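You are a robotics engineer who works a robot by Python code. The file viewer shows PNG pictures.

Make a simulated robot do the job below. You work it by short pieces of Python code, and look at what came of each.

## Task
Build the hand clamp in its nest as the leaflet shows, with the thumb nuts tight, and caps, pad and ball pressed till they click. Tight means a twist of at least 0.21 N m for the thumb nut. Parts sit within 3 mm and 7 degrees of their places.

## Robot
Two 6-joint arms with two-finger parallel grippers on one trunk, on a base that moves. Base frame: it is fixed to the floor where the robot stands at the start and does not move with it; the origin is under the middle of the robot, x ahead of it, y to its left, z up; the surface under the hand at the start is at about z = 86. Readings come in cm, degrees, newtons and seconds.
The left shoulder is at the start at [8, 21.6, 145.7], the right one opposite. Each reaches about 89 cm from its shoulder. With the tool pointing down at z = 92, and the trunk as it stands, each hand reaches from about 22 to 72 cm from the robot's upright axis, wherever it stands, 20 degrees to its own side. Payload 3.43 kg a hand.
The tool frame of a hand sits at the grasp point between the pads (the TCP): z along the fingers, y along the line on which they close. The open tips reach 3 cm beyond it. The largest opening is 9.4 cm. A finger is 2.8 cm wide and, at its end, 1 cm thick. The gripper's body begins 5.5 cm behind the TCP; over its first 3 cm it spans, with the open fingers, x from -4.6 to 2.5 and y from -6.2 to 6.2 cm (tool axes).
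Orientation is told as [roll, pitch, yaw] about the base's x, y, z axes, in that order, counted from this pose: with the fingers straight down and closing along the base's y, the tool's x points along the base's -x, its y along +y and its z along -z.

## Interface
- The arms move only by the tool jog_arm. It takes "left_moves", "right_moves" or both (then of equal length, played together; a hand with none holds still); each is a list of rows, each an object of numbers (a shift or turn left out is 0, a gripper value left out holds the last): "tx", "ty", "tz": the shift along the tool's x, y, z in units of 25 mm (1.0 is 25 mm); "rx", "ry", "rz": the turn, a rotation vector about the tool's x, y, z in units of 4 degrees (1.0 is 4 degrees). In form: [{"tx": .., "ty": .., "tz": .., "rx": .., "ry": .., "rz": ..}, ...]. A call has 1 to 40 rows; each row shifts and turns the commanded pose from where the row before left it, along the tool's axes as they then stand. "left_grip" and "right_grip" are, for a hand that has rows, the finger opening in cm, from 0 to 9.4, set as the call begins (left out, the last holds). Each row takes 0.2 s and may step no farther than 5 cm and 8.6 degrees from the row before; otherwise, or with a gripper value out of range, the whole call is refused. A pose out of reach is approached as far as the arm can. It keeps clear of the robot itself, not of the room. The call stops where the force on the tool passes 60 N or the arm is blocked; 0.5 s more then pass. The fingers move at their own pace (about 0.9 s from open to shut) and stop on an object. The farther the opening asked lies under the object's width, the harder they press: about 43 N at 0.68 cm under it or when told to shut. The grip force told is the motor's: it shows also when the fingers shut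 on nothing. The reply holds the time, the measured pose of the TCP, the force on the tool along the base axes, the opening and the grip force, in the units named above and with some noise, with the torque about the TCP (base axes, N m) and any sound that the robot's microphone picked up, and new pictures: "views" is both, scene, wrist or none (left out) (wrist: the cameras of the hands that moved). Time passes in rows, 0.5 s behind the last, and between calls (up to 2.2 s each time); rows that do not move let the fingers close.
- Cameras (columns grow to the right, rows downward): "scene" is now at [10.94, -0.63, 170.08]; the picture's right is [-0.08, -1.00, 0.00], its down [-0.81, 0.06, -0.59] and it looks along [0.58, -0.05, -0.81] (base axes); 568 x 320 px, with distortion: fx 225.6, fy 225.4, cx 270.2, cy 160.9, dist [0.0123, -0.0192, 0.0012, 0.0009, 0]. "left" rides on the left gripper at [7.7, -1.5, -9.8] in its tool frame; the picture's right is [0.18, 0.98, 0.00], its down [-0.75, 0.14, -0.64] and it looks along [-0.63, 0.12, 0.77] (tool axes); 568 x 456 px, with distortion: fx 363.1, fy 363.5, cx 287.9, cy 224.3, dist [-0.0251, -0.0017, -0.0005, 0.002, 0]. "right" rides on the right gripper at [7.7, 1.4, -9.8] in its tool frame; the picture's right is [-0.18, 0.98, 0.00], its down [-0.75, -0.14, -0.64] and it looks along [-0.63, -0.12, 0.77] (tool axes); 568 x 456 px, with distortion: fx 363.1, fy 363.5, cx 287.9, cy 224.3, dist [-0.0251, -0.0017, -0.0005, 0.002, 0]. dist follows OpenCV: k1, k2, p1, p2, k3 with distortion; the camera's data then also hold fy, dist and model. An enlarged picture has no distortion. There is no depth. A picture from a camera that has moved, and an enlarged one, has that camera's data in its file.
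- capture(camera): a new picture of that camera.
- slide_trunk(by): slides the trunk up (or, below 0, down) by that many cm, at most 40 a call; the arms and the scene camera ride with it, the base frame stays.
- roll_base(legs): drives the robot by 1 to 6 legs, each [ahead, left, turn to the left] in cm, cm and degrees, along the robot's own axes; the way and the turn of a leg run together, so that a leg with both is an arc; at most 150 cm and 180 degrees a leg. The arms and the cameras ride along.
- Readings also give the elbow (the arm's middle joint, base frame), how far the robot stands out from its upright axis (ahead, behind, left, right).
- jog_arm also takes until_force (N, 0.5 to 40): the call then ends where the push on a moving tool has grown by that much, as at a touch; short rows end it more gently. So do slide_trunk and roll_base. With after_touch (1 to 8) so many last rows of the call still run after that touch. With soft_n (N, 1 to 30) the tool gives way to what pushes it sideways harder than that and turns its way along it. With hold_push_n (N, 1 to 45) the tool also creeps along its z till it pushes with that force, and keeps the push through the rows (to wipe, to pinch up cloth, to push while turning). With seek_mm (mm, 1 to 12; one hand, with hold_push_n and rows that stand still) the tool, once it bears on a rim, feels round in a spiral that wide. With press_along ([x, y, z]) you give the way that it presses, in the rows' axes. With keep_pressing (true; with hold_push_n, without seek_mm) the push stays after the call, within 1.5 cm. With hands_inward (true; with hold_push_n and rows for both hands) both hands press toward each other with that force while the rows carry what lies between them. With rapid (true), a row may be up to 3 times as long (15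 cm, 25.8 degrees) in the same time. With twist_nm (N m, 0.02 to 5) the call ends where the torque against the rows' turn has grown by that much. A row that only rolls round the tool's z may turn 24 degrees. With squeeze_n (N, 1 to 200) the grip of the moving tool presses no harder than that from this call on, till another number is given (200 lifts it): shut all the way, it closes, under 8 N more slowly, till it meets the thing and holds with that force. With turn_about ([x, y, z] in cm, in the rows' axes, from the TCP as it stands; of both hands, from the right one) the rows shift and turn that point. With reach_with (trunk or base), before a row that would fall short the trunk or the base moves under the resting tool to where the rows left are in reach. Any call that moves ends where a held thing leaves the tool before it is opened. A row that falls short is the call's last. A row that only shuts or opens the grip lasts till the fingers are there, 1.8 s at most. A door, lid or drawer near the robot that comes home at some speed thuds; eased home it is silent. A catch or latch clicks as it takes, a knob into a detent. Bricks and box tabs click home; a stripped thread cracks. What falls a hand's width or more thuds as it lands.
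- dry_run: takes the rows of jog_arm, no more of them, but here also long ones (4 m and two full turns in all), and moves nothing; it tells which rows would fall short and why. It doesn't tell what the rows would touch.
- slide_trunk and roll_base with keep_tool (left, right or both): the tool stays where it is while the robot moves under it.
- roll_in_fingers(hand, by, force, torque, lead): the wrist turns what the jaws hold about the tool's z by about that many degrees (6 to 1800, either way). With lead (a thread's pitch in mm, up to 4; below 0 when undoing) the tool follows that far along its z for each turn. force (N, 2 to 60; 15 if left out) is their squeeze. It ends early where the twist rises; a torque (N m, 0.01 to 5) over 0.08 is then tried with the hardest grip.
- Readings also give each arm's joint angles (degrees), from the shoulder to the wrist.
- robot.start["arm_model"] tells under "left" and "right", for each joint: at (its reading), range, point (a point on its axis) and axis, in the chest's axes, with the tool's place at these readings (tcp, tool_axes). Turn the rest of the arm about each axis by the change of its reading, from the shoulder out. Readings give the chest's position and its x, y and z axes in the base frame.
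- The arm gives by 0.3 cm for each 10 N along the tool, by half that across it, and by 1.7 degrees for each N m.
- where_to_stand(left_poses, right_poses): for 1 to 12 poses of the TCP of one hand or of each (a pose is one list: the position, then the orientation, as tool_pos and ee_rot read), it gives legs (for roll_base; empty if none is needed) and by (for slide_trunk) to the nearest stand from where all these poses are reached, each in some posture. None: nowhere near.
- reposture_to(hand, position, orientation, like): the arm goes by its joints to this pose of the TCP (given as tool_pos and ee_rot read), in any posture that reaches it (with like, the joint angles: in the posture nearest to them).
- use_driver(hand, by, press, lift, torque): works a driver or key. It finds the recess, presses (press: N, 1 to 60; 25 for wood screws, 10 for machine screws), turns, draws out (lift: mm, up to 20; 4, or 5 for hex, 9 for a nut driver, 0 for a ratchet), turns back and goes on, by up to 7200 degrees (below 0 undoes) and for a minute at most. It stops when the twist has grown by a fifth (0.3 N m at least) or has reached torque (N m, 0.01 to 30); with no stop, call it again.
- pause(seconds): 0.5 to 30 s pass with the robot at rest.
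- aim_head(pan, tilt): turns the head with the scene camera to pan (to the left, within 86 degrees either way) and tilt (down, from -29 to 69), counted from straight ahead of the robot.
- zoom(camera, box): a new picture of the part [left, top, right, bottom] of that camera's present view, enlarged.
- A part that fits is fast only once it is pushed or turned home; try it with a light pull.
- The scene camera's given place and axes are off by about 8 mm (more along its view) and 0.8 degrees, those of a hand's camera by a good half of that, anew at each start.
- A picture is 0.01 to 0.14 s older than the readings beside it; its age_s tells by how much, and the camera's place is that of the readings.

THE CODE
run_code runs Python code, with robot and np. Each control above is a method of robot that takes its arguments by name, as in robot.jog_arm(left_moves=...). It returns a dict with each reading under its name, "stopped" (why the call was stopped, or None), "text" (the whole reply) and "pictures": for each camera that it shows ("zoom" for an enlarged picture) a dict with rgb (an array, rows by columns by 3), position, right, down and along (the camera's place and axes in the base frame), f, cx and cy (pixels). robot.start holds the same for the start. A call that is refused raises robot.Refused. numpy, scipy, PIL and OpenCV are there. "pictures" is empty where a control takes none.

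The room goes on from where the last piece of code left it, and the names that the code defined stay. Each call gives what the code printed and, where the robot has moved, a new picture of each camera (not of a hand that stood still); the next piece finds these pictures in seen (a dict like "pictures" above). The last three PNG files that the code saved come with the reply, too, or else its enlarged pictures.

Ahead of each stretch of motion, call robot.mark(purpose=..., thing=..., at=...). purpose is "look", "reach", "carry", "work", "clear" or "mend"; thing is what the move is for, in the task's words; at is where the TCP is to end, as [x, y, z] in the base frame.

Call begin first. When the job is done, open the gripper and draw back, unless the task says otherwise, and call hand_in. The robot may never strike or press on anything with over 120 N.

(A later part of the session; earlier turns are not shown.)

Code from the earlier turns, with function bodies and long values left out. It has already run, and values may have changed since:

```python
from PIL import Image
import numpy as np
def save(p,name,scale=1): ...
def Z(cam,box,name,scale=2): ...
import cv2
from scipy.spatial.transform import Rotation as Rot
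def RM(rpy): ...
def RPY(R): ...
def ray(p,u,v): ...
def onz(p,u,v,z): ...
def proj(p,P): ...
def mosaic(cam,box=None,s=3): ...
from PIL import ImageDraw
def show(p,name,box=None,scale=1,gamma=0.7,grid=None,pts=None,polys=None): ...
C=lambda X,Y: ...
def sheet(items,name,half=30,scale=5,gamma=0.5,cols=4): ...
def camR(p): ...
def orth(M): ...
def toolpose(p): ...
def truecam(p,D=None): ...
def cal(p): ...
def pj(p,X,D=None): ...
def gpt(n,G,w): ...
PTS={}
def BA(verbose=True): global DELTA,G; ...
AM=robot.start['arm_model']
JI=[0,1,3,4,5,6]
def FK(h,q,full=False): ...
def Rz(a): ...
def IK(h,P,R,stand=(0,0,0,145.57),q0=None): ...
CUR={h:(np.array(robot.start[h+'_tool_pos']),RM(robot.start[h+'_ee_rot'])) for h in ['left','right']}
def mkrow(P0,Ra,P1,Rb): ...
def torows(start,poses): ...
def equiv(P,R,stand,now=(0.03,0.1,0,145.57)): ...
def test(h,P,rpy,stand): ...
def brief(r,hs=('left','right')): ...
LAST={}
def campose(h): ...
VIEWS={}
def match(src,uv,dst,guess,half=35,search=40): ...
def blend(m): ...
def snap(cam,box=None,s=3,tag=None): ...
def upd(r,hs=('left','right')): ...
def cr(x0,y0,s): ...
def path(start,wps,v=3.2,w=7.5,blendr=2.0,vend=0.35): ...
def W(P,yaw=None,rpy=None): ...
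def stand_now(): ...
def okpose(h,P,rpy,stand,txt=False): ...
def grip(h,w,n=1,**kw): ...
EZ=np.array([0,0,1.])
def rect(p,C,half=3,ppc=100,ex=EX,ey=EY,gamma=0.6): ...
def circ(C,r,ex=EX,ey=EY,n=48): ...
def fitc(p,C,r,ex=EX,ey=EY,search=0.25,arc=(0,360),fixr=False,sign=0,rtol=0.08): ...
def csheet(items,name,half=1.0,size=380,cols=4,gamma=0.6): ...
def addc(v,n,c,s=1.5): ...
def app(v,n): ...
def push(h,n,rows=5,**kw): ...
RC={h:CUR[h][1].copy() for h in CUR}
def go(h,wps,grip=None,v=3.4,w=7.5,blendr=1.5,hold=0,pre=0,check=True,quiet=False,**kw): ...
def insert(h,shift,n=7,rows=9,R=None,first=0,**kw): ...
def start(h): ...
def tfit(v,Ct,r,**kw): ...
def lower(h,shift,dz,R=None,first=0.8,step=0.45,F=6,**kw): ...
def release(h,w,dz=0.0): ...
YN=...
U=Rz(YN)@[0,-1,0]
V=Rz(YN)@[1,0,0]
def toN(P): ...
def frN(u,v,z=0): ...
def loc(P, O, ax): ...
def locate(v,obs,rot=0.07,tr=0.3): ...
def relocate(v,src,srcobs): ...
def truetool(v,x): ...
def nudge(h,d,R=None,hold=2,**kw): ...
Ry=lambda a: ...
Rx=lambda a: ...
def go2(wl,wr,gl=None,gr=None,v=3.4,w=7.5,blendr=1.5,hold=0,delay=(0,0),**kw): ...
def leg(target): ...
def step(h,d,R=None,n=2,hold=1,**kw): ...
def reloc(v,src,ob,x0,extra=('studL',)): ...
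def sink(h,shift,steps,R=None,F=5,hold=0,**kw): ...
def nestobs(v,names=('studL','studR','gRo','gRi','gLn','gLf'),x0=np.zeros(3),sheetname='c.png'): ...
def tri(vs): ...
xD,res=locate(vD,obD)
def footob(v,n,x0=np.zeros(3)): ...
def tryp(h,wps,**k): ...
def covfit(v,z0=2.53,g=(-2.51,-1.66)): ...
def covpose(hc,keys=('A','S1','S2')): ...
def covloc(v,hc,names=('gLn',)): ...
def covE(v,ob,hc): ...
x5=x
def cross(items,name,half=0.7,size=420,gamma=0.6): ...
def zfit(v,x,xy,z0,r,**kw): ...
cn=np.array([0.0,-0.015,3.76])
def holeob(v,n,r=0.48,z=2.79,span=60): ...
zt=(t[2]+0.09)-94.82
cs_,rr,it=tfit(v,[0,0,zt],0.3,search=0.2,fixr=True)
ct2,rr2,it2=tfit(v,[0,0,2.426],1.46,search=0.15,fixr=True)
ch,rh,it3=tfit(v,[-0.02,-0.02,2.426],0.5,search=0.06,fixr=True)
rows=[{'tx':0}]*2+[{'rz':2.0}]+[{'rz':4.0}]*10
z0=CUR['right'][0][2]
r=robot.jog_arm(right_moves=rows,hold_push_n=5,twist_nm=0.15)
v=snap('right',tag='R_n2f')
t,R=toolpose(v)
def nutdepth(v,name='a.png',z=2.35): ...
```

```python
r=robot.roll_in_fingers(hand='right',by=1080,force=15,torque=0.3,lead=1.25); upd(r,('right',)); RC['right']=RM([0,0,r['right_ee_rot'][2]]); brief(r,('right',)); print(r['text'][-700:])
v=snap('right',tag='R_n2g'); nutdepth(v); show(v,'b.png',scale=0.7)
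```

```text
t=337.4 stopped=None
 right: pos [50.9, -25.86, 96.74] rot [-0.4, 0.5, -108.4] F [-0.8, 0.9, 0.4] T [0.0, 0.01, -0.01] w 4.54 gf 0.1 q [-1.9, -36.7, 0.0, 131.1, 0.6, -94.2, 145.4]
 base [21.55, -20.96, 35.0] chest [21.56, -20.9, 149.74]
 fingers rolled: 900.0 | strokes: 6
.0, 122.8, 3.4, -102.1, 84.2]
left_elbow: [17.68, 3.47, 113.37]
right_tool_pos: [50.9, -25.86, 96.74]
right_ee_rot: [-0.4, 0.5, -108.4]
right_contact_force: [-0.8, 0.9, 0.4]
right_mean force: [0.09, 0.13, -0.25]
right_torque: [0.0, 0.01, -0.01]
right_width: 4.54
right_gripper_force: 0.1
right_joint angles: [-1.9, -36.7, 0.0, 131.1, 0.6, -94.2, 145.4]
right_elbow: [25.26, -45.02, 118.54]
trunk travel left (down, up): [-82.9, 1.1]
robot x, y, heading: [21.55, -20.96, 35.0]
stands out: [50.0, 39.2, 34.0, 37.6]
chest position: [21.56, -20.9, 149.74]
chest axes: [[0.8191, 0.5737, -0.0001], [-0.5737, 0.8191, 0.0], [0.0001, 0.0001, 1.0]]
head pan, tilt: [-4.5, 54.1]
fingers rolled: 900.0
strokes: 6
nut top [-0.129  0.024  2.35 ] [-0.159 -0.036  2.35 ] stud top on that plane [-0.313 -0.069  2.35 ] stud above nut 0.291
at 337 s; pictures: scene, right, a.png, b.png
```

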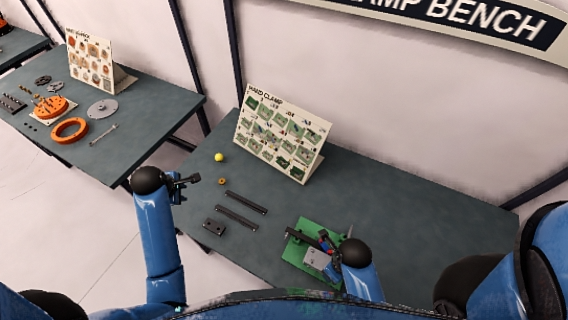

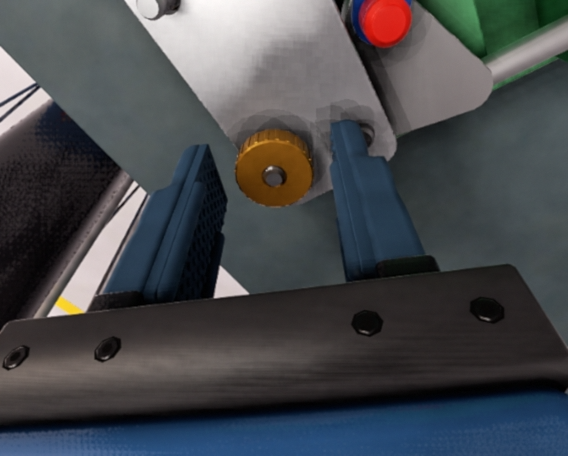

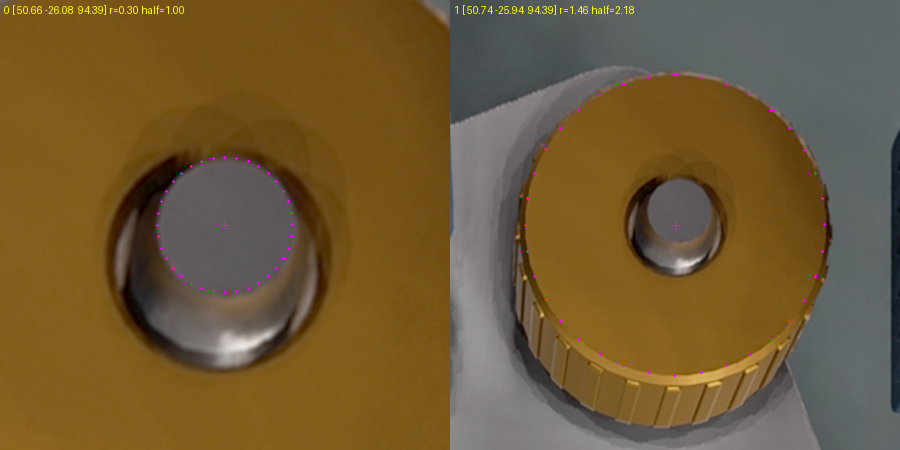

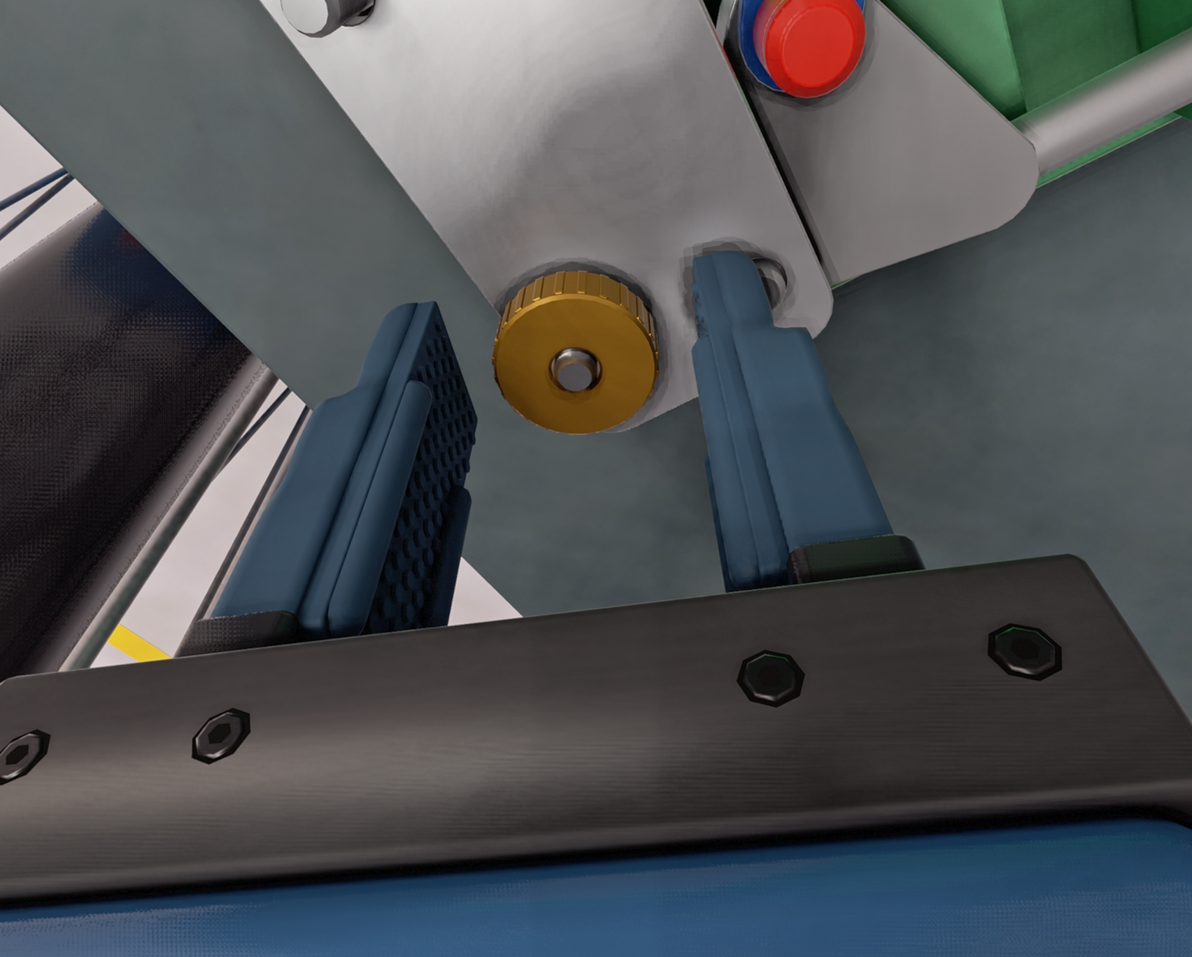

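```python
r=step('right',[-0.04,-0.05,0.2],R=RM([0,0,-108.4]),n=1,hold=0)
r=robot.roll_in_fingers(hand='right',by=1080,force=15,torque=0.3,lead=1.25); upd(r,('right',)); RC['right']=RM([0,0,r['right_ee_rot'][2]]); brief(r,('right',)); print(r['text'][-350:])
v=snap('right',tag='R_n2h'); nutdepth(v); show(v,'b.png',scale=0.7)
```

```text
t=338.0 stopped=None
 right: pos [50.89, -25.9, 96.95] rot [0.1, 0.1, -108.4] F [-0.9, 0.3, 0.5] T [0.01, 0.01, 0.01] w 4.54 gf 0.1 q [-2.4, -36.9, 0.0, 131.6, 0.1, -94.6, 145.8]
 base [21.55, -20.96, 35.0] chest [21.55, -20.89, 149.74]
 right joints allow a turn about the tool's z of: [20.0, -310.0]
 moved [-0.043 -0.077  0.201]
t=397.8 stopped=the twist at the wrist rose to the torque asked for
 right: pos [50.97, -25.82, 96.67] rot [0.3, -0.2, 14.3] F [-0.3, -0.4, 0.2] T [0.05, -0.01, -0.01] w 4.62 gf 0.0 q [-2.8, -36.8, 0.0, 131.1, 0.1, -94.0, 23.5]
 base [21.55, -20.96, 35.0] chest [21.56, -20.9, 149.74]
 fingers rolled: 590.0 | strokes: 6 | stopped: the twist at the wrist rose to the torque asked for
wn, up): [-82.9, 1.1]
robot x, y, heading: [21.55, -20.96, 35.0]
stands out: [50.0, 39.2, 34.0, 37.6]
chest position: [21.56, -20.9, 149.74]
chest axes: [[0.8191, 0.5737, -0.0001], [-0.5737, 0.8191, 0.0], [0.0001, 0.0001, 1.0]]
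head pan, tilt: [-4.5, 54.1]
fingers rolled: 590.0
strokes: 6
stopped: the twist at the wrist rose to the torque asked for
nut top [-0.065 -0.019  2.35 ] [-0.066 -0.02   2.35 ] stud top on that plane [-0.279 -0.074  2.35 ] stud above nut 0.339
at 398 s; pictures: scene, right, a.png, b.png
```

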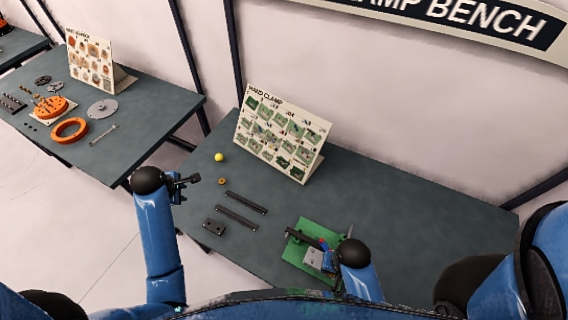

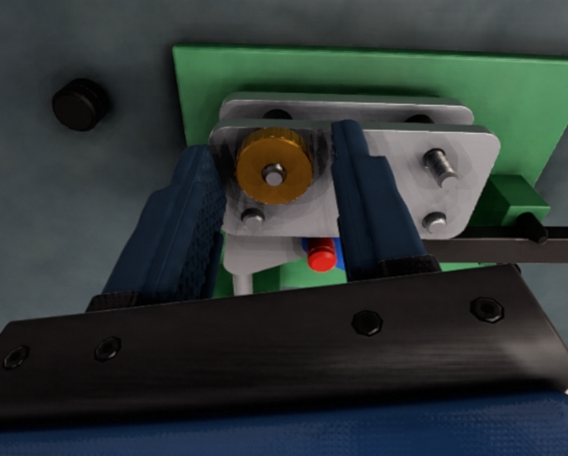

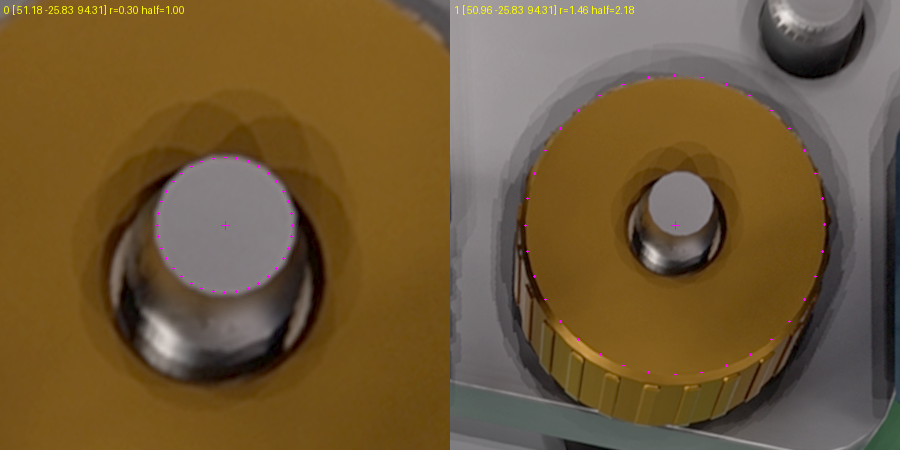

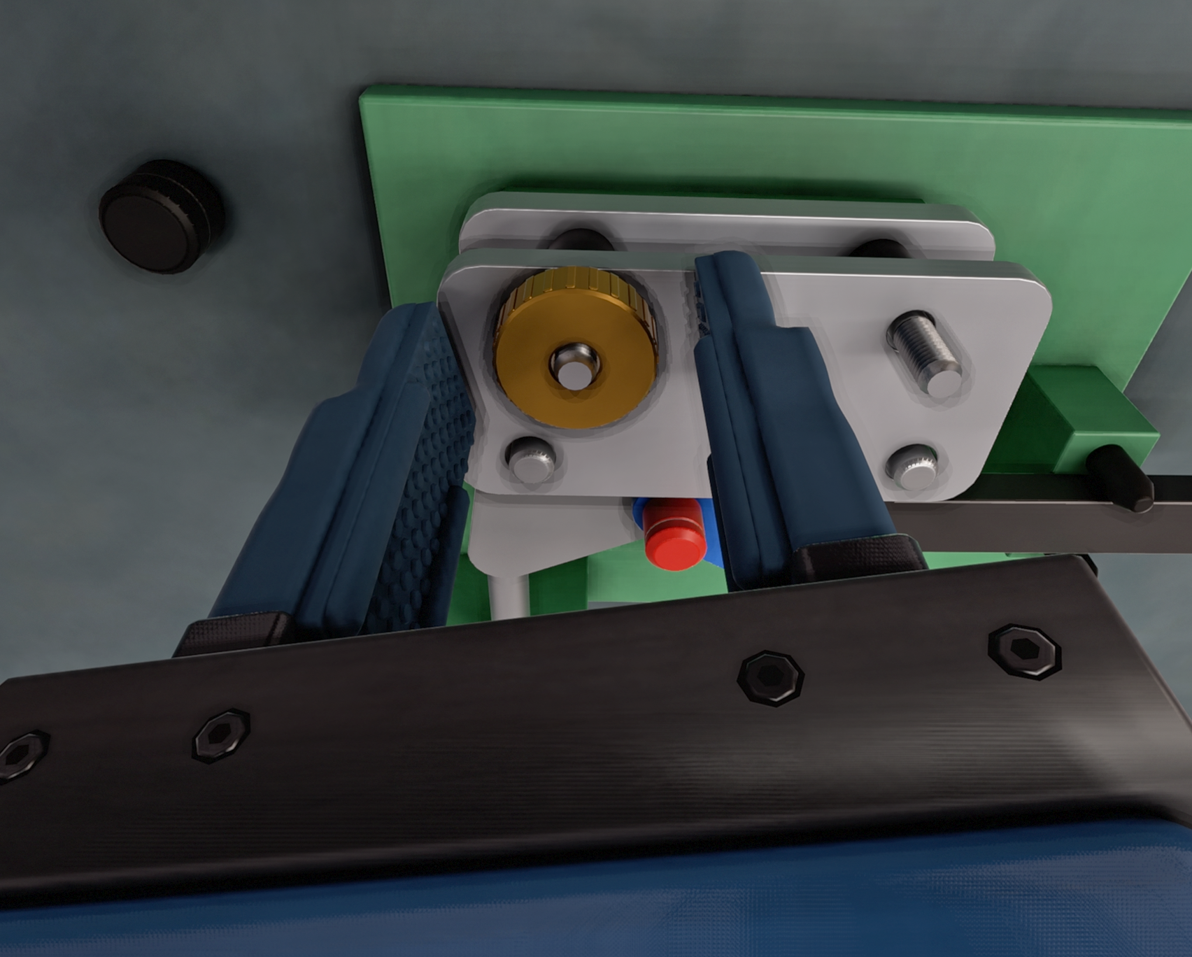

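```python
XV={}
for tag,nm in [('R_s1',('studR','gLn','gLf')),('R_s1d',('studR','gLn')),('R_wA',('studL','studR','gRo','gRi','gLn','gLf')),('R_n2h',('studL',)),('R_s2b',('studL','gLf'))]:
    q=VIEWS[tag]; XV[tag]=locate(q,nestobs(q,names=nm))[0]
XV['R_cv5']=x5; XV['capD']=xD
def plan(tag,C,half,ppc=110,ex=V,ey=-U,grid=0.5,gamma=0.55):
    q=VIEWS[tag]; x=XV.get(tag,np.zeros(6)); I,T=rect(q,C-x[:3],half,ppc,ex,ey,gamma); d=ImageDraw.Draw(I); hx,hy=(half,half) if np.isscalar(half) else half
    for a in np.arange(-int(hx/grid),int(hx/grid)+1)*grid:
        for b in np.arange(-int(hy/grid),int(hy/grid)+1)*grid:
            x_,y_=T(C-x[:3]+a*ex+b*ey); k=3 if a==0 and b==0 else 1; d.ellipse([x_-k,y_-k,x_+k,y_+k],fill=(255,0,255))
    d.text((4,4),tag,fill=(255,255,0)); return I
def row(ims,name):
    out=Image.new('RGB',(sum(i.width for i in ims),max(i.height for i in ims))); x_=0
    for i in ims: out.paste(i,(x_,0)); x_+=i.width
    out.save(name)
row([plan(t_,frN(-10.5,1.0,0.9),(3,1.7)) for t_ in ('R_s1','R_s1d','R_wA','R_cv5')],'a.png')
row([plan(t_,frN(9.7,15.0,0.9),(3,1.7)) for t_ in ('capD','R_n2d','R_n2e','R_wA')],'b.png')
row([plan(t_,np.array([51.6,-36.5,87.9]),(2.5,2.5),ppc=100,gamma=0.4) for t_ in ('R_s2b','R_n2h','R_s1')],'c.png')
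```

```text
at 398 s; pictures: a.png, b.png, c.png
```

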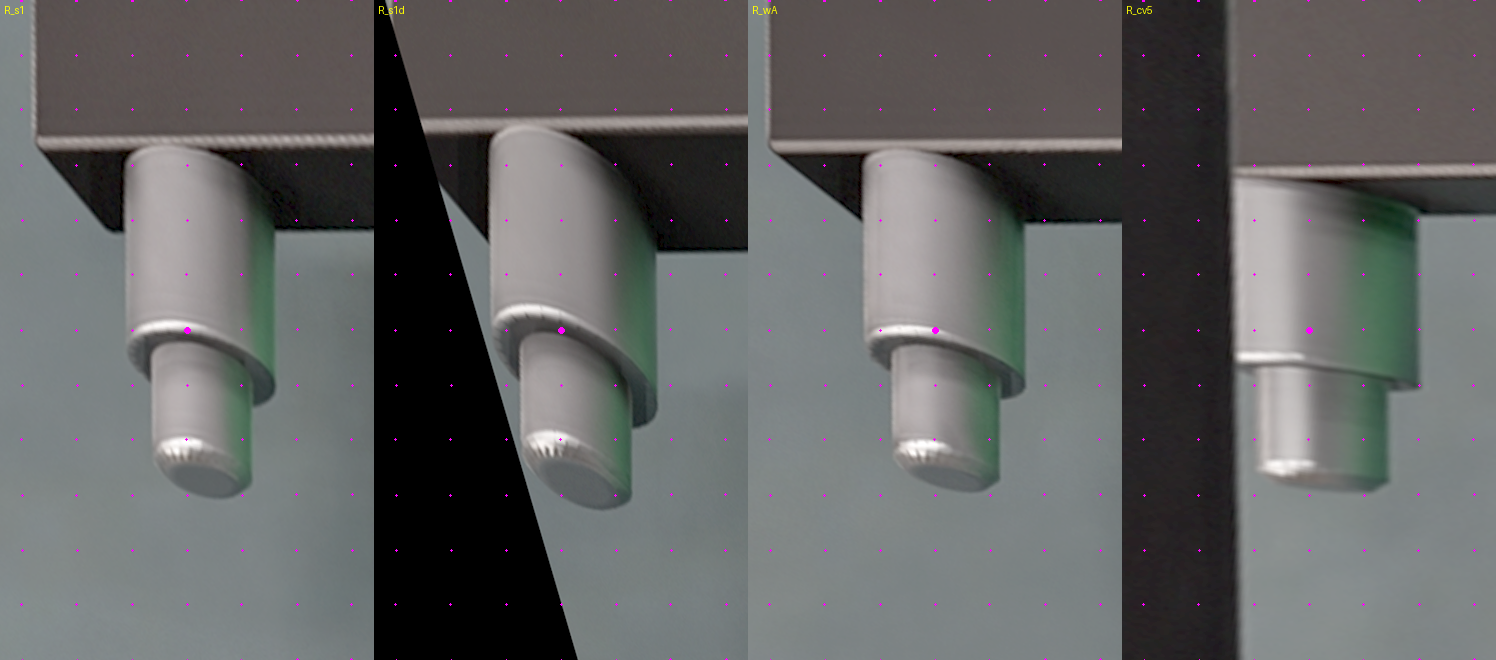

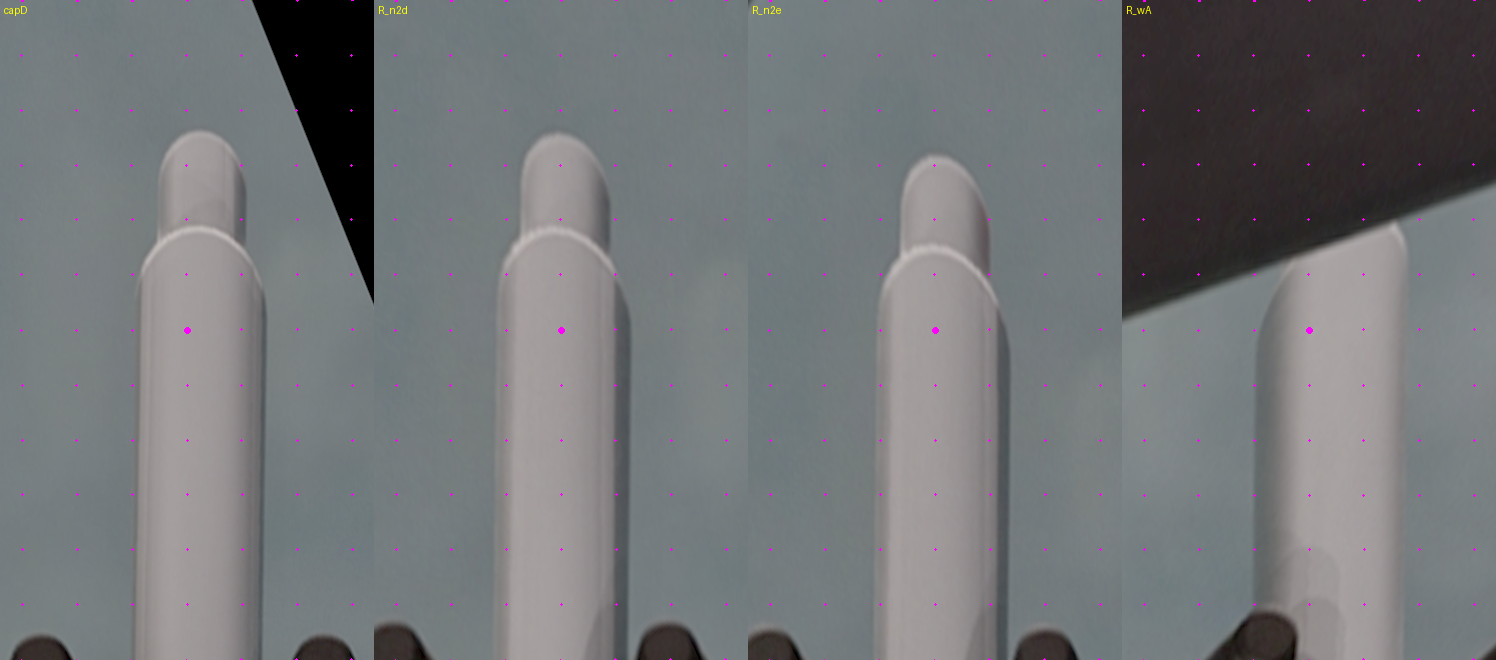

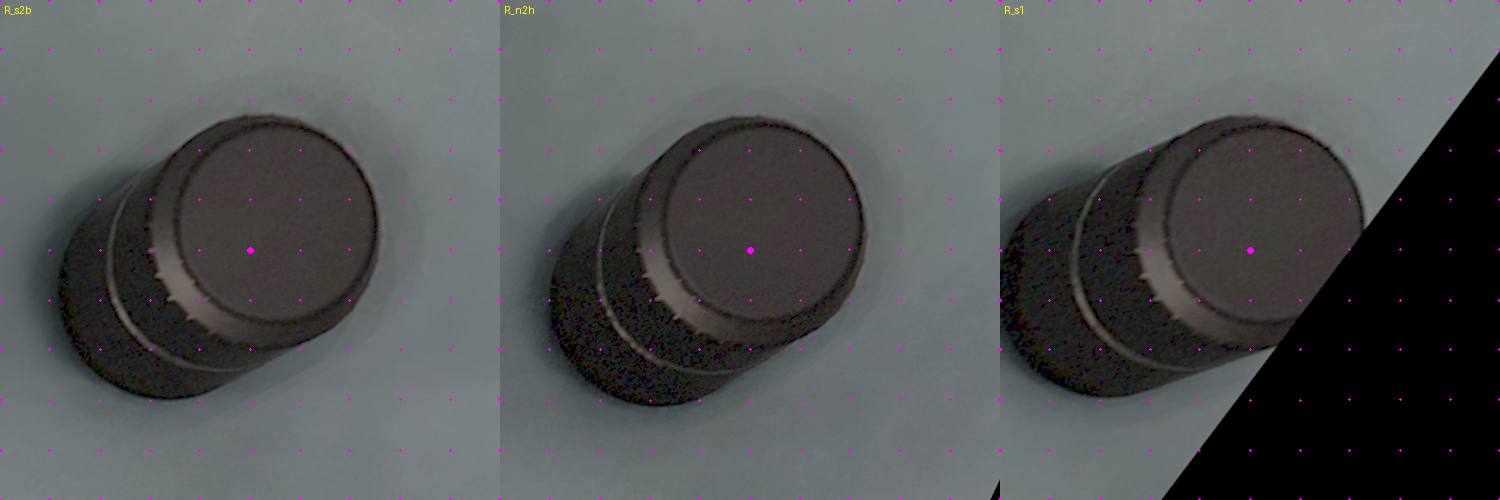

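```python
s=snap('scene',box=[195,135,250,200],s=6,tag='S_ball'); im=s['rgb'].astype(int)
m=((im[...,0]>110)&(im[...,1]>100)&(im[...,2]<0.62*im[...,1])&(im[...,1]>0.85*im[...,0])).astype(np.uint8)
cn_,_=cv2.findContours(m,cv2.RETR_EXTERNAL,cv2.CHAIN_APPROX_NONE); cc=max(cn_,key=len)[:,0,:].astype(float)
def spherefit(p,uv):
    o,Rc=truecam(p); D=np.c_[(uv[:,0]-p['cx'])/p['f'],(uv[:,1]-p['cy'])/p['f'],np.ones(len(uv))]@Rc.T; D/=np.linalg.norm(D,axis=1)[:,None]
    w=np.ones(len(D),bool)
    for _ in range(4):
        n=np.linalg.lstsq(D[w],np.ones(w.sum()),rcond=None)[0]; e=D@n-1; w=np.abs(e)<2*np.std(e[w])+1e-9
    ang=np.arccos(1/np.linalg.norm(n)); return o,n/np.linalg.norm(n),ang
o,d,ang=spherefit(s,cc)
for zc in (87.3,87.5,87.7):
    k=(zc-o[2])/d[2]; print(o+k*d,k*np.sin(ang))
show(s,'a.png',scale=2.5,pts=[pj(s,PTS['nut1'])])
for h in ('left','right'): print(h,np.round(AM[h]['range']).tolist(),AM[h]['point'][0])
sw=VIEWS['S_w3']; print([np.round(onz(cal(sw),*q,86.0),1) for q in [(180,5),(90,115),(3,212),(190,715),(570,940),(318,70),(741,331)]])
print([ (k,np.round(toolpose(VIEWS[k])[0],0).tolist()) for k in VIEWS if k[0]=='L' and 100<pj(VIEWS[k],[71.4,37.7,87.6])[0]<VIEWS[k]['rgb'].shape[1]-100 and 0<pj(VIEWS[k],[71.4,37.7,87.6])[1]<VIEWS[k]['rgb'].shape[0]*0.62])
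```

```text
[72.    38.554 87.3  ] 1.5752020847044952
[71.903 38.429 87.5  ] 1.5715780577803966
[71.806 38.304 87.7  ] 1.5679540308562978
left [[-107.0, 107.0], [-66.0, 124.0], [0.0, 0.0], [2.0, 147.0], [-164.0, 164.0], [-115.0, 115.0], [-172.0, 172.0]] [7.97, 21.57, 10.21]
right [[-107.0, 107.0], [-66.0, 124.0], [0.0, 0.0], [2.0, 147.0], [-164.0, 164.0], [-115.0, 115.0], [-172.0, 172.0]] [7.97, -21.56, 10.21]
[array([83.9, 53.6, 86. ]), array([70.4, 52.2, 86. ]), array([59.5, 51.6, 86. ]), array([37.1, 14.6, 86. ]), array([ 38.5, -12.1,  86. ]), array([84. , 38.7, 86. ]), array([79.3, -3.3, 86. ])]
[]
at 398 s; pictures: a.png
```

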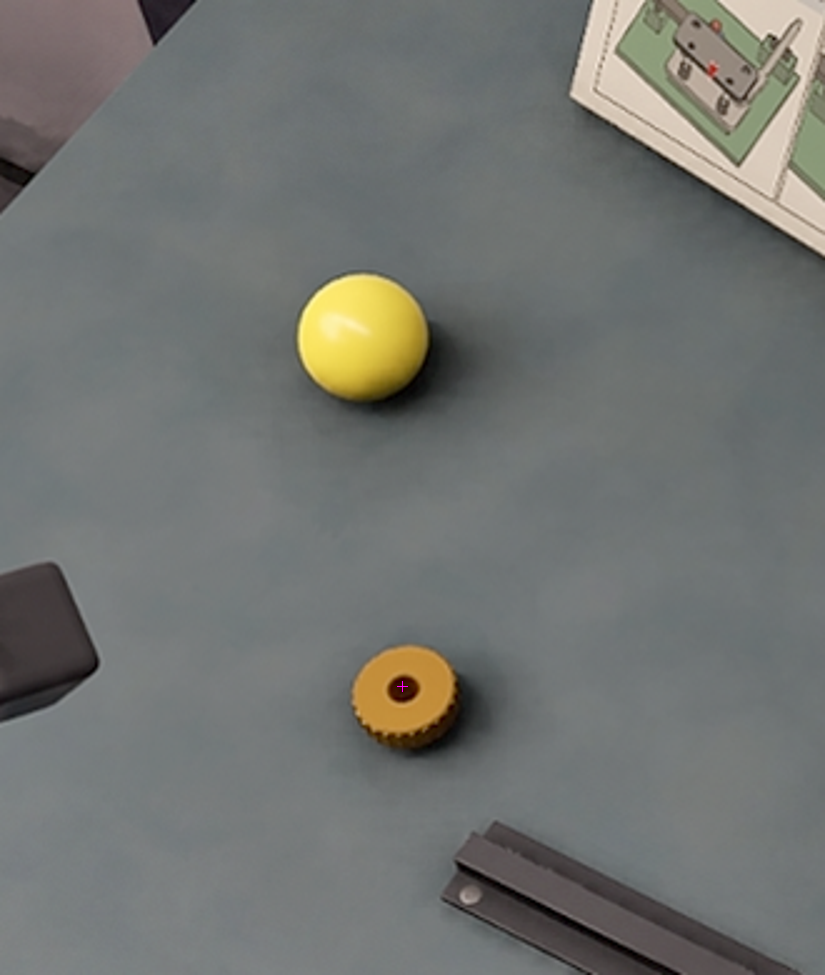

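```python
def hv(th): return np.array([np.cos(np.radians(th)),np.sin(np.radians(th)),0.])
def Rlean(th,al,up=True):
    """tool points toward heading th, leaning al from straight down; camera on the upper (far) or lower side"""
    a=np.radians(al); z=np.sin(a)*hv(th)-np.cos(a)*EZ; x=(np.cos(a)*hv(th)+np.sin(a)*EZ)*(1 if up else -1)
    return np.c_[x,np.cross(z,x),z]
def IK2(h,P,R,stand):
    Rb=Rz(stand[2]); Pc=Rb.T@(np.array(P,float)-[stand[0],stand[1],stand[3]]); Rc_=Rb.T@R; m=AM[h]
    s_=np.array(m['point'][0]); w=Pc-22.5*Rc_[:,2]; az=np.degrees(np.arctan2(w[1]-s_[1],w[0]-s_[0])); sg=1 if h=='left' else -1
    yaw=np.degrees(np.arctan2(-Rc_[0,1],Rc_[1,1])); j7=(yaw-az+180)%360-180
    q0=np.array([sg*az,0,0,80,0,-80,sg*j7],float); q,e,mg=IK(h,P,R,stand,q0=q0); q[6]=(q[6]+180)%360-180
    rg=np.array(m['range']); marg=np.minimum(q-rg[:,0],rg[:,1]-q); marg[3]=min(q[3]-20,147-q[3]); return q,e,marg[JI].min()
ballC=np.array([71.95,38.5,87.4]); padC=np.array([51.85,-36.68,86.95])
ballP=frN(9.8,16.7,0.9); padP=frN(-10.36,-0.3,0.9)
def ballplace(al,up,back=0): R=Rlean(YN+180,90-al,not up); return ballP+back*V-1.9*R[:,2],R
def padplace(al,up,back=0): R=Rlean(YN,90-al,not up); return padP-back*V-1.9*R[:,2],R
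R1=Rlean(40,55,True); a=R1.T@-EZ; print(a,ballplace(55,True)[1]@a,padplace(55,True)[1]@a)
import time; t0=time.time()
for stand in [(21.5,-21,0,149.8),(21.5,-21,-15,149.8),(21.5,-21,-30,149.8),(21.5,-12,-20,149.8),(21.5,-12,-35,149.8),(21.5,-28,0,149.8),(21.5,-21,35,149.8)]:
    for h in ('left','right'):
        out=[]
        for al,up in [(45,False),(50,True),(55,True),(60,True)]:
            q,e,mg=IK2(h,*ballplace(al,up,2.0),stand); q2,e2,mg2=IK2(h,*ballplace(al,up,-0.8),stand)
            out.append(f'{al}{"u" if up else "d"}: {min(mg,mg2):.0f} {np.round(q[[0,3,4,5,6]]).astype(int).tolist()}' if max(e,e2)<0.05 else f'{al}: --')
        print(stand,h,' | '.join(out))
print(time.time()-t0)
```

```text
[-0.819  0.     0.574] [-0.999 -0.046 -0.   ] [ 0.999  0.046 -0.   ]
(21.5, -21, 0, 149.8) left 45: -- | 50: -- | 55: -- | 60: --
(21.5, -21, 0, 149.8) right 45: -- | 50: -- | 55: -- | 60: --
(21.5, -21, -15, 149.8) left 45: -- | 50: -- | 55: -- | 60u: 9 [-11, 29, 14, -97, -153]
(21.5, -21, -15, 149.8) right 45: -- | 50: -- | 55: -- | 60: --
(21.5, -21, -30, 149.8) left 45: -- | 50u: 3 [8, 38, 17, -108, -155] | 55u: 3 [7, 49, 15, -109, -153] | 60u: 4 [6, 58, 14, -109, -152]
(21.5, -21, -30, 149.8) right 45: -- | 50: -- | 55: -- | 60: --
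(21.5, -12, -20, 149.8) left 45: -- | 50: -- | 55: -- | 60: --
(21.5, -12, -20, 149.8) right 45: -- | 50: -- | 55: -- | 60: --
(21.5, -12, -35, 149.8) left 45: -- | 50: -- | 55u: 9 [4, 38, 19, -102, -147] | 60u: 9 [3, 49, 17, -103, -145]
(21.5, -12, -35, 149.8) right 45: -- | 50: -- | 55: -- | 60: --
(21.5, -28, 0, 149.8) left 45: -- | 50: -- | 55: -- | 60: --
(21.5, -28, 0, 149.8) right 45: -- | 50: -- | 55: -- | 60: --
(21.5, -21, 35, 149.8) left 45: -- | 50: -- | 55: -- | 60: --
(21.5, -21, 35, 149.8) right 45d: -8 [26, 47, 5, -119, 7] | 50u: -7 [26, 57, 5, -119, -172] | 55u: -5 [25, 65, 5, -118, -172] | 60u: -3 [25, 72, 4, -117, -172]
2.791105031967163
at 398 s; pictures: none, as the robot has not moved
```

```python
def rollV(R,ph): return Rot.from_rotvec(np.radians(ph)*V).as_matrix()@R
def ballplace(al,up,back=0,ph=0): R=rollV(Rlean(YN+180,90-al,not up),ph); return ballP+back*V-1.9*R[:,2],R
def padplace(al,up,back=0,ph=0): R=rollV(Rlean(YN,90-al,not up),ph); return padP-back*V-1.9*R[:,2],R
def mgs(h,poses,stand):
    m=99; qq=None
    for P,R in poses:
        q,e,mg=IK2(h,P,R,stand)
        if e>0.05: return -99,q
        if mg<m: m=mg; qq=q
    return m,qq
res=[]
for stand in [(21.5,y,hd,cz) for y in (-21,-14,-7) for hd in (-15,-25,-35,-45) for cz in (149.8,146.5)]:
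    for al,up in [(45,False),(55,True),(60,True)]:
        for ph in (-30,-15,0,15):
            m,q=mgs('left',[ballplace(al,up,2.0,ph),ballplace(al,up,-0.8,ph)],stand)
            if m>5: res.append((round(m),stand,al,up,ph,np.round(q[[0,1,3,4,5,6]]).astype(int).tolist()))
res.sort(key=lambda r:-r[0])
print(ballplace(55,True,0,-30)[1][:,2])
for r_ in res[:45]: print(r_)
```

```text
[-0.554 -0.436 -0.709]
(17, (21.5, -7, -25, 146.5), 60, True, -15, [-10, 32, 51, 29, -98, -146])
(17, (21.5, -7, -35, 149.8), 60, True, -15, [1, 25, 56, 29, -98, -148])
(15, (21.5, -14, -25, 149.8), 60, True, -15, [-4, 25, 56, 27, -100, -153])
(15, (21.5, -7, -35, 149.8), 55, True, -15, [4, 36, 35, 30, -94, -155])
(15, (21.5, -7, -35, 146.5), 60, True, -30, [7, 23, 61, 39, -98, -157])
(14, (21.5, -14, -15, 146.5), 60, True, -15, [-15, 32, 50, 28, -101, -151])
(13, (21.5, -14, -25, 149.8), 60, True, 0, [-8, 31, 47, 17, -102, -144])
(13, (21.5, -7, -25, 146.5), 60, True, -30, [-4, 32, 47, 39, -92, -159])
(13, (21.5, -7, -35, 149.8), 60, True, 0, [-2, 39, 33, 19, -96, -143])
(13, (21.5, -7, -45, 149.8), 60, True, -15, [13, 17, 67, 29, -102, -148])
(13, (21.5, -7, -45, 146.5), 60, True, -30, [18, 13, 77, 40, -102, -155])
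(12, (21.5, -14, -25, 149.8), 55, True, -15, [-1, 37, 32, 28, -96, -159])
(12, (21.5, -7, -35, 146.5), 55, True, -30, [8, 28, 52, 41, -99, -160])
(12, (21.5, -7, -45, 149.8), 55, True, -15, [14, 21, 60, 31, -103, -150])
(11, (21.5, -14, -35, 149.8), 60, True, -15, [8, 17, 67, 27, -104, -152])
(11, (21.5, -7, -35, 146.5), 60, True, -15, [1, 23, 65, 29, -104, -144])
(11, (21.5, -7, -45, 149.8), 60, True, -30, [20, 18, 62, 38, -97, -161])
(10, (21.5, -21, -15, 149.8), 60, True, -15, [-6, 34, 41, 24, -98, -162])
(10, (21.5, -14, -25, 146.5), 60, True, -30, [3, 25, 59, 38, -100, -162])
(10, (21.5, -14, -35, 146.5), 60, True, -30, [14, 13, 76, 38, -105, -159])
(10, (21.5, -7, -35, 149.8), 60, True, -30, [7, 26, 51, 39, -92, -162])
(10, (21.5, -7, -35, 146.5), 55, True, -15, [2, 27, 57, 32, -105, -146])
(10, (21.5, -7, -45, 146.5), 55, True, -30, [19, 16, 70, 41, -105, -157])
(9, (21.5, -21, -15, 149.8), 60, True, 0, [-11, 41, 29, 14, -97, -153])
(9, (21.5, -21, -25, 149.8), 60, True, -15, [4, 19, 65, 25, -106, -158])
(9, (21.5, -14, -25, 146.5), 60, True, -15, [-4, 23, 64, 28, -106, -149])
(9, (21.5, -14, -35, 149.8), 55, True, -15, [9, 21, 60, 29, -106, -154])
(9, (21.5, -7, -45, 149.8), 60, True, 0, [8, 23, 60, 19, -106, -139])
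(8, (21.5, -14, -25, 146.5), 55, True, -15, [-3, 27, 56, 30, -107, -151])
(8, (21.5, -7, -25, 146.5), 55, True, -30, [-4, 38, 33, 41, -92, -164])
(8, (21.5, -7, -35, 146.5), 55, True, 0, [-2, 33, 47, 23, -107, -138])
(8, (21.5, -7, -45, 149.8), 45, False, -30, [21, 35, 28, 40, -98, 7])
(8, (21.5, -7, -45, 149.8), 55, True, -30, [20, 23, 54, 39, -99, -164])
(8, (21.5, -7, -45, 149.8), 55, True, 0, [9, 27, 52, 22, -107, -141])
(7, (21.5, -21, -15, 146.5), 60, True, -15, [-8, 25, 61, 26, -108, -155])
(7, (21.5, -21, -25, 149.8), 55, True, -15, [4, 23, 57, 26, -108, -160])
(7, (21.5, -14, -15, 146.5), 60, True, -30, [-9, 34, 43, 38, -95, -165])
(7, (21.5, -14, -25, 146.5), 55, True, -30, [3, 29, 49, 39, -102, -165])
(7, (21.5, -14, -35, 149.8), 60, True, 0, [3, 22, 61, 17, -108, -144])
(7, (21.5, -14, -35, 146.5), 55, True, -30, [14, 17, 69, 40, -108, -161])
(7, (21.5, -14, -45, 149.8), 60, True, -15, [21, 12, 76, 26, -108, -154])
(7, (21.5, -7, -35, 146.5), 60, True, 0, [-3, 30, 56, 20, -108, -137])
(7, (21.5, -7, -45, 149.8), 60, True, 15, [4, 31, 45, 11, -108, -132])
(7, (21.5, -7, -45, 146.5), 60, True, -15, [13, 17, 75, 29, -108, -145])
(6, (21.5, -21, -15, 146.5), 55, True, -15, [-7, 29, 53, 27, -109, -157])
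at 398 s; pictures: none, as the robot has not moved
```

```python
def pick(C,th,al,ct): R=Rlean(th,al,True); return C-R@np.array(ct),R
ctB=[-0.55,0,2.3]; ctP=[-0.75,0,2.35]
S1=PTS['studL']; n1=np.array([62.18,28.8,87.31])
for stand in [(13,-7,-3,149.8),(14,-9,-5,149.8),(11,-8,-3,149.8),(14,-6,-6,149.8)]:
    print(stand)
    for nm,h,P,R in [('nut1','left',n1+[0,0,2.4],RM([0,0,20])),('S1hi','left',S1+[0,0,5.6],RM([0,0,-40])),('S1lo','left',S1+[0,0,1.8],RM([0,0,-40]))]+\
        [(f'ballpick{th}','left',*pick(ballC,th,58,ctB)) for th in (-10,60,80)]+\
        [(f'padpick{th}','right',*pick(padC,th,55,ctP)) for th in (30,50,70,90)]+\
        [(f'padplace{ph},{bk}','right',*padplace(55,True,bk,ph)) for ph in (0,-10,10) for bk in (3,)]:
        q,e,mg=IK2(h,P,R,stand); print('  ',nm,np.round(q[[0,1,3,4,5,6]]).astype(int).tolist(),round(e,2),round(mg),okpose(h,P,R,stand,True)[:110])
print(padplace(55,True,0,10)[1][:,2])
```

```text
(13, -7, -3, 149.8)
   nut1 [23, 12, 76, 0, -88, 0] 0.0 27 every row is in reach
   S1hi [-46, 14, 93, 0, -106, 9] 0.0 9 every row is in reach
   S1lo [-46, 13, 87, 0, -100, 9] 0.0 15 every row is in reach
   ballpick-10 [45, 17, 49, 68, -46, 86] 0.0 29 every row is in reach
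   ballpick60 [14, 16, 51, -67, -44, -89] 0.0 31 left hand would fall short: row 1, 2 (row 1: joint 6 at its end (1 is at the shoulder); short by 1.3 cm and 7.
   ballpick80 [10, 37, 12, -73, -58, -60] 0.04 -8 left hand would fall short: row 1, 2 (row 1: joint 6 at its end (1 is at the shoulder); short by 2.7 cm and 17
   padpick30 [43, -15, 87, 59, -69, 83] 0.0 46 right hand would fall short: row 2 (row 2: the arm would meet the robot's body; short by 0.7 cm and 3.0 degree
   padpick50 [44, -5, 78, 55, -86, 72] 0.0 29 every row is in reach
   padpick70 [41, 5, 67, 49, -98, 61] 0.0 17 every row is in reach
   padpick90 [36, 15, 53, 41, -106, 48] 0.0 9 every row is in reach
   padplace0,3 [-53, -13, 102, -27, -66, 53] 0.0 45 every row is in reach
   padplace-10,3 [-57, -9, 98, -34, -75, 53] 0.0 40 every row is in reach
   padplace10,3 [-48, -17, 104, -19, -56, 51] 0.0 43 every row is in reach
(14, -9, -5, 149.8)
   nut1 [29, 11, 78, 0, -88, -4] 0.0 27 every row is in reach
   S1hi [-44, 9, 99, 0, -108, 9] 0.0 7 every row is in reach
   S1lo [-44, 8, 93, 0, -101, 9] 0.0 14 every row is in reach
   ballpick-10 [51, 18, 48, 68, -49, 84] 0.0 28 every row is in reach
   ballpick60 [20, 13, 54, -66, -41, -92] 0.0 34 left hand would fall short: row 1, 2 (row 1: joint 6 at its end (1 is at the shoulder); short by 1.5 cm and 8.
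   ballpick80 [15, 28, 31, -69, -58, -71] 0.0 11 left hand would fall short: row 1, 2 (row 1: joint 6 at its end (1 is at the shoulder); short by 2.8 cm and 17
   padpick30 [38, -17, 89, 59, -66, 84] 0.0 49 right hand would fall short: row 2 (row 2: the arm would meet the robot's body; short by 1.2 cm and 5.0 degree
   padpick50 [39, -8, 81, 55, -84, 74] 0.0 31 every row is in reach
   padpick70 [37, 2, 71, 50, -97, 63] 0.0 18 every row is in reach
   padpick90 [32, 12, 58, 43, -105, 51] 0.0 10 every row is in reach
   padplace0,3 [-58, -11, 100, -28, -68, 56] 0.0 47 every row is in reach
   padplace-10,3 [-62, -7, 96, -34, -76, 55] 0.0 39 right hand would fall short: row 2 (row 2: the arm would meet the robot's body; short by 0.7 cm and 1.0 degree
   padplace10,3 [-53, -14, 103, -22, -58, 56] 0.0 44 every row is in reach
(11, -8, -3, 149.8)
   nut1 [23, 16, 70, 0, -86, 0] 0.0 29 every row is in reach
   S1hi [-44, 15, 91, 0, -106, 7] 0.0 9 every row is in reach
   S1lo [-44, 14, 85, 0, -99, 7] 0.0 16 every row is in reach
   ballpick-10 [44, 22, 40, 71, -44, 83] 0.0 20 every row is in reach
   ballpick60 [15, 21, 43, -70, -42, -85] 0.0 23 left hand would fall short: row 1, 2 (row 1: joint 6 at its end (1 is at the shoulder); short by 1.3 cm and 7.
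   ballpick80 [11, 39, 12, -73, -55, -62] 1.16 -8 left hand would fall short: row 1, 2 (row 1: joint 6 at its end (1 is at the shoulder); short by 2.7 cm and 17
   padpick30 [38, -14, 86, 59, -65, 86] 0.0 50 every row is in reach
   padpick50 [40, -4, 77, 56, -83, 74] 0.0 32 every row is in reach
   padpick70 [38, 6, 65, 50, -95, 63] 0.0 20 every row is in reach
   padpick90 [33, 17, 50, 43, -103, 50] 0.0 12 every row is in reach
   padplace0,3 [-51, -10, 99, -27, -66, 51] 0.0 48 every row is in reach
   padplace-10,3 [-55, -6, 95, -33, -74, 51] 0.0 41 every row is in reach
   padplace10,3 [-46, -13, 102, -18, -57, 50] 0.0 45 every row is in reach
(14, -6, -6, 149.8)
   nut1 [26, 8, 81, 0, -89, 0] 0.0 26 every row is in reach
   S1hi [-46, 12, 95, 0, -107, 12] 0.0 8 every row is in reach
   S1lo [-46, 12, 89, 0, -100, 12] 0.0 15 every row is in reach
   ballpick-10 [49, 13, 55, 66, -48, 88] 0.0 35 every row is in reach
   ballpick60 [17, 11, 57, -66, -45, -91] 0.0 37 left hand would fall short: row 1, 2 (row 1: joint 6 at its end (1 is at the shoulder); short by 1.5 cm and 9.
   ballpick80 [13, 25, 36, -67, -62, -72] 0.0 16 left hand would fall short: row 1, 2 (row 1: joint 6 at its end (1 is at the shoulder); short by 2.8 cm and 18
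   padpick30 [41, -14, 87, 58, -70, 82] 0.0 45 every row is in reach
   padpick50 [42, -4, 77, 54, -86, 72] 0.0 29 every row is in reach
   padpick70 [39, 6, 66, 49, -98, 61] 0.0 17 every row is in reach
   padpick90 [34, 16, 51, 41, -106, 48] 0.0 9 every row is in reach
   padplace0,3 [-54, -14, 103, -27, -65, 52] 0.0 44 every row is in reach
   padplace-10,3 [-59, -10, 99, -34, -74, 52] 0.0 41 every row is in reach
   padplace10,3 [-49, -17, 105, -19, -56, 50] 0.0 42 every row is in reach
[ 0.566  0.169 -0.807]
at 398 s; pictures: scene
```

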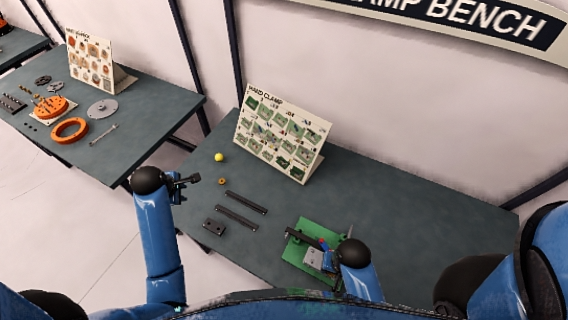

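```python
robot.mark(purpose="clear",thing="thumb nut",at=[50.95,-25.8,100.3])
r=step('right',[0,0,3.6],n=2,hold=0)
robot.mark(purpose="reach",thing="thumb nut",at=[62.2,28.8,89.8])
L=leg((13,-7,-3)); print(L)
r=robot.roll_base(legs=[L]); upd(r); brief(r)
for h in ('left','right'): RC[h]=CUR[h][1]
s=snap('scene',box=[150,90,450,310],s=5,tag='S_D')
show(s,'a.png',pts=[pj(s,X) for X in (PTS['nut1'],ballC,padC+[0,0,0.95],PTS['studL'],PTS['studR'],PTS['gLn'],PTS['gRo'],PTS['nestNL'],PTS['nestFL'],PTS['riv2'])])
```

```text
t=398.5 stopped=None
 right: pos [50.82, -25.86, 100.46] rot [0.3, -0.3, 14.3] F [0.0, 0.2, -1.6] T [-0.03, 0.01, -0.01] w 4.62 gf 0.0 q [-2.8, -36.9, 0.0, 137.7, 0.1, -100.5, 23.5]
 base [21.55, -20.96, 35.0] chest [21.55, -20.89, 149.73]
 right joints allow a turn about the tool's z of: [140.0, -190.0]
 moved [-0.104 -0.023  3.759]
[-4.470675595640165, 16.0006758706787, -38.007509476572494]
t=400.9 stopped=None
 left: pos [60.99, 17.03, 107.65] rot [-19.8, 0.9, 89.2] F [0.0, 0.2, 0.5] T [0.0, 0.0, -0.02] w 3.11 gf 0.2 q [9.5, -1.1, 0.0, 122.8, 3.4, -102.1, 84.2]
 right: pos [33.16, -29.15, 100.16] rot [0.2, -0.2, -23.8] F [0.5, 0.1, 0.0] T [0.01, -0.01, 0.01] w 4.62 gf 0.1 q [-2.9, -36.8, 0.0, 137.6, 0.1, -100.5, 23.6]
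 base [13.29, -6.7, -3.1] chest [13.18, -7.28, 149.73]
at 401 s; pictures: scene, right, left, a.png
```

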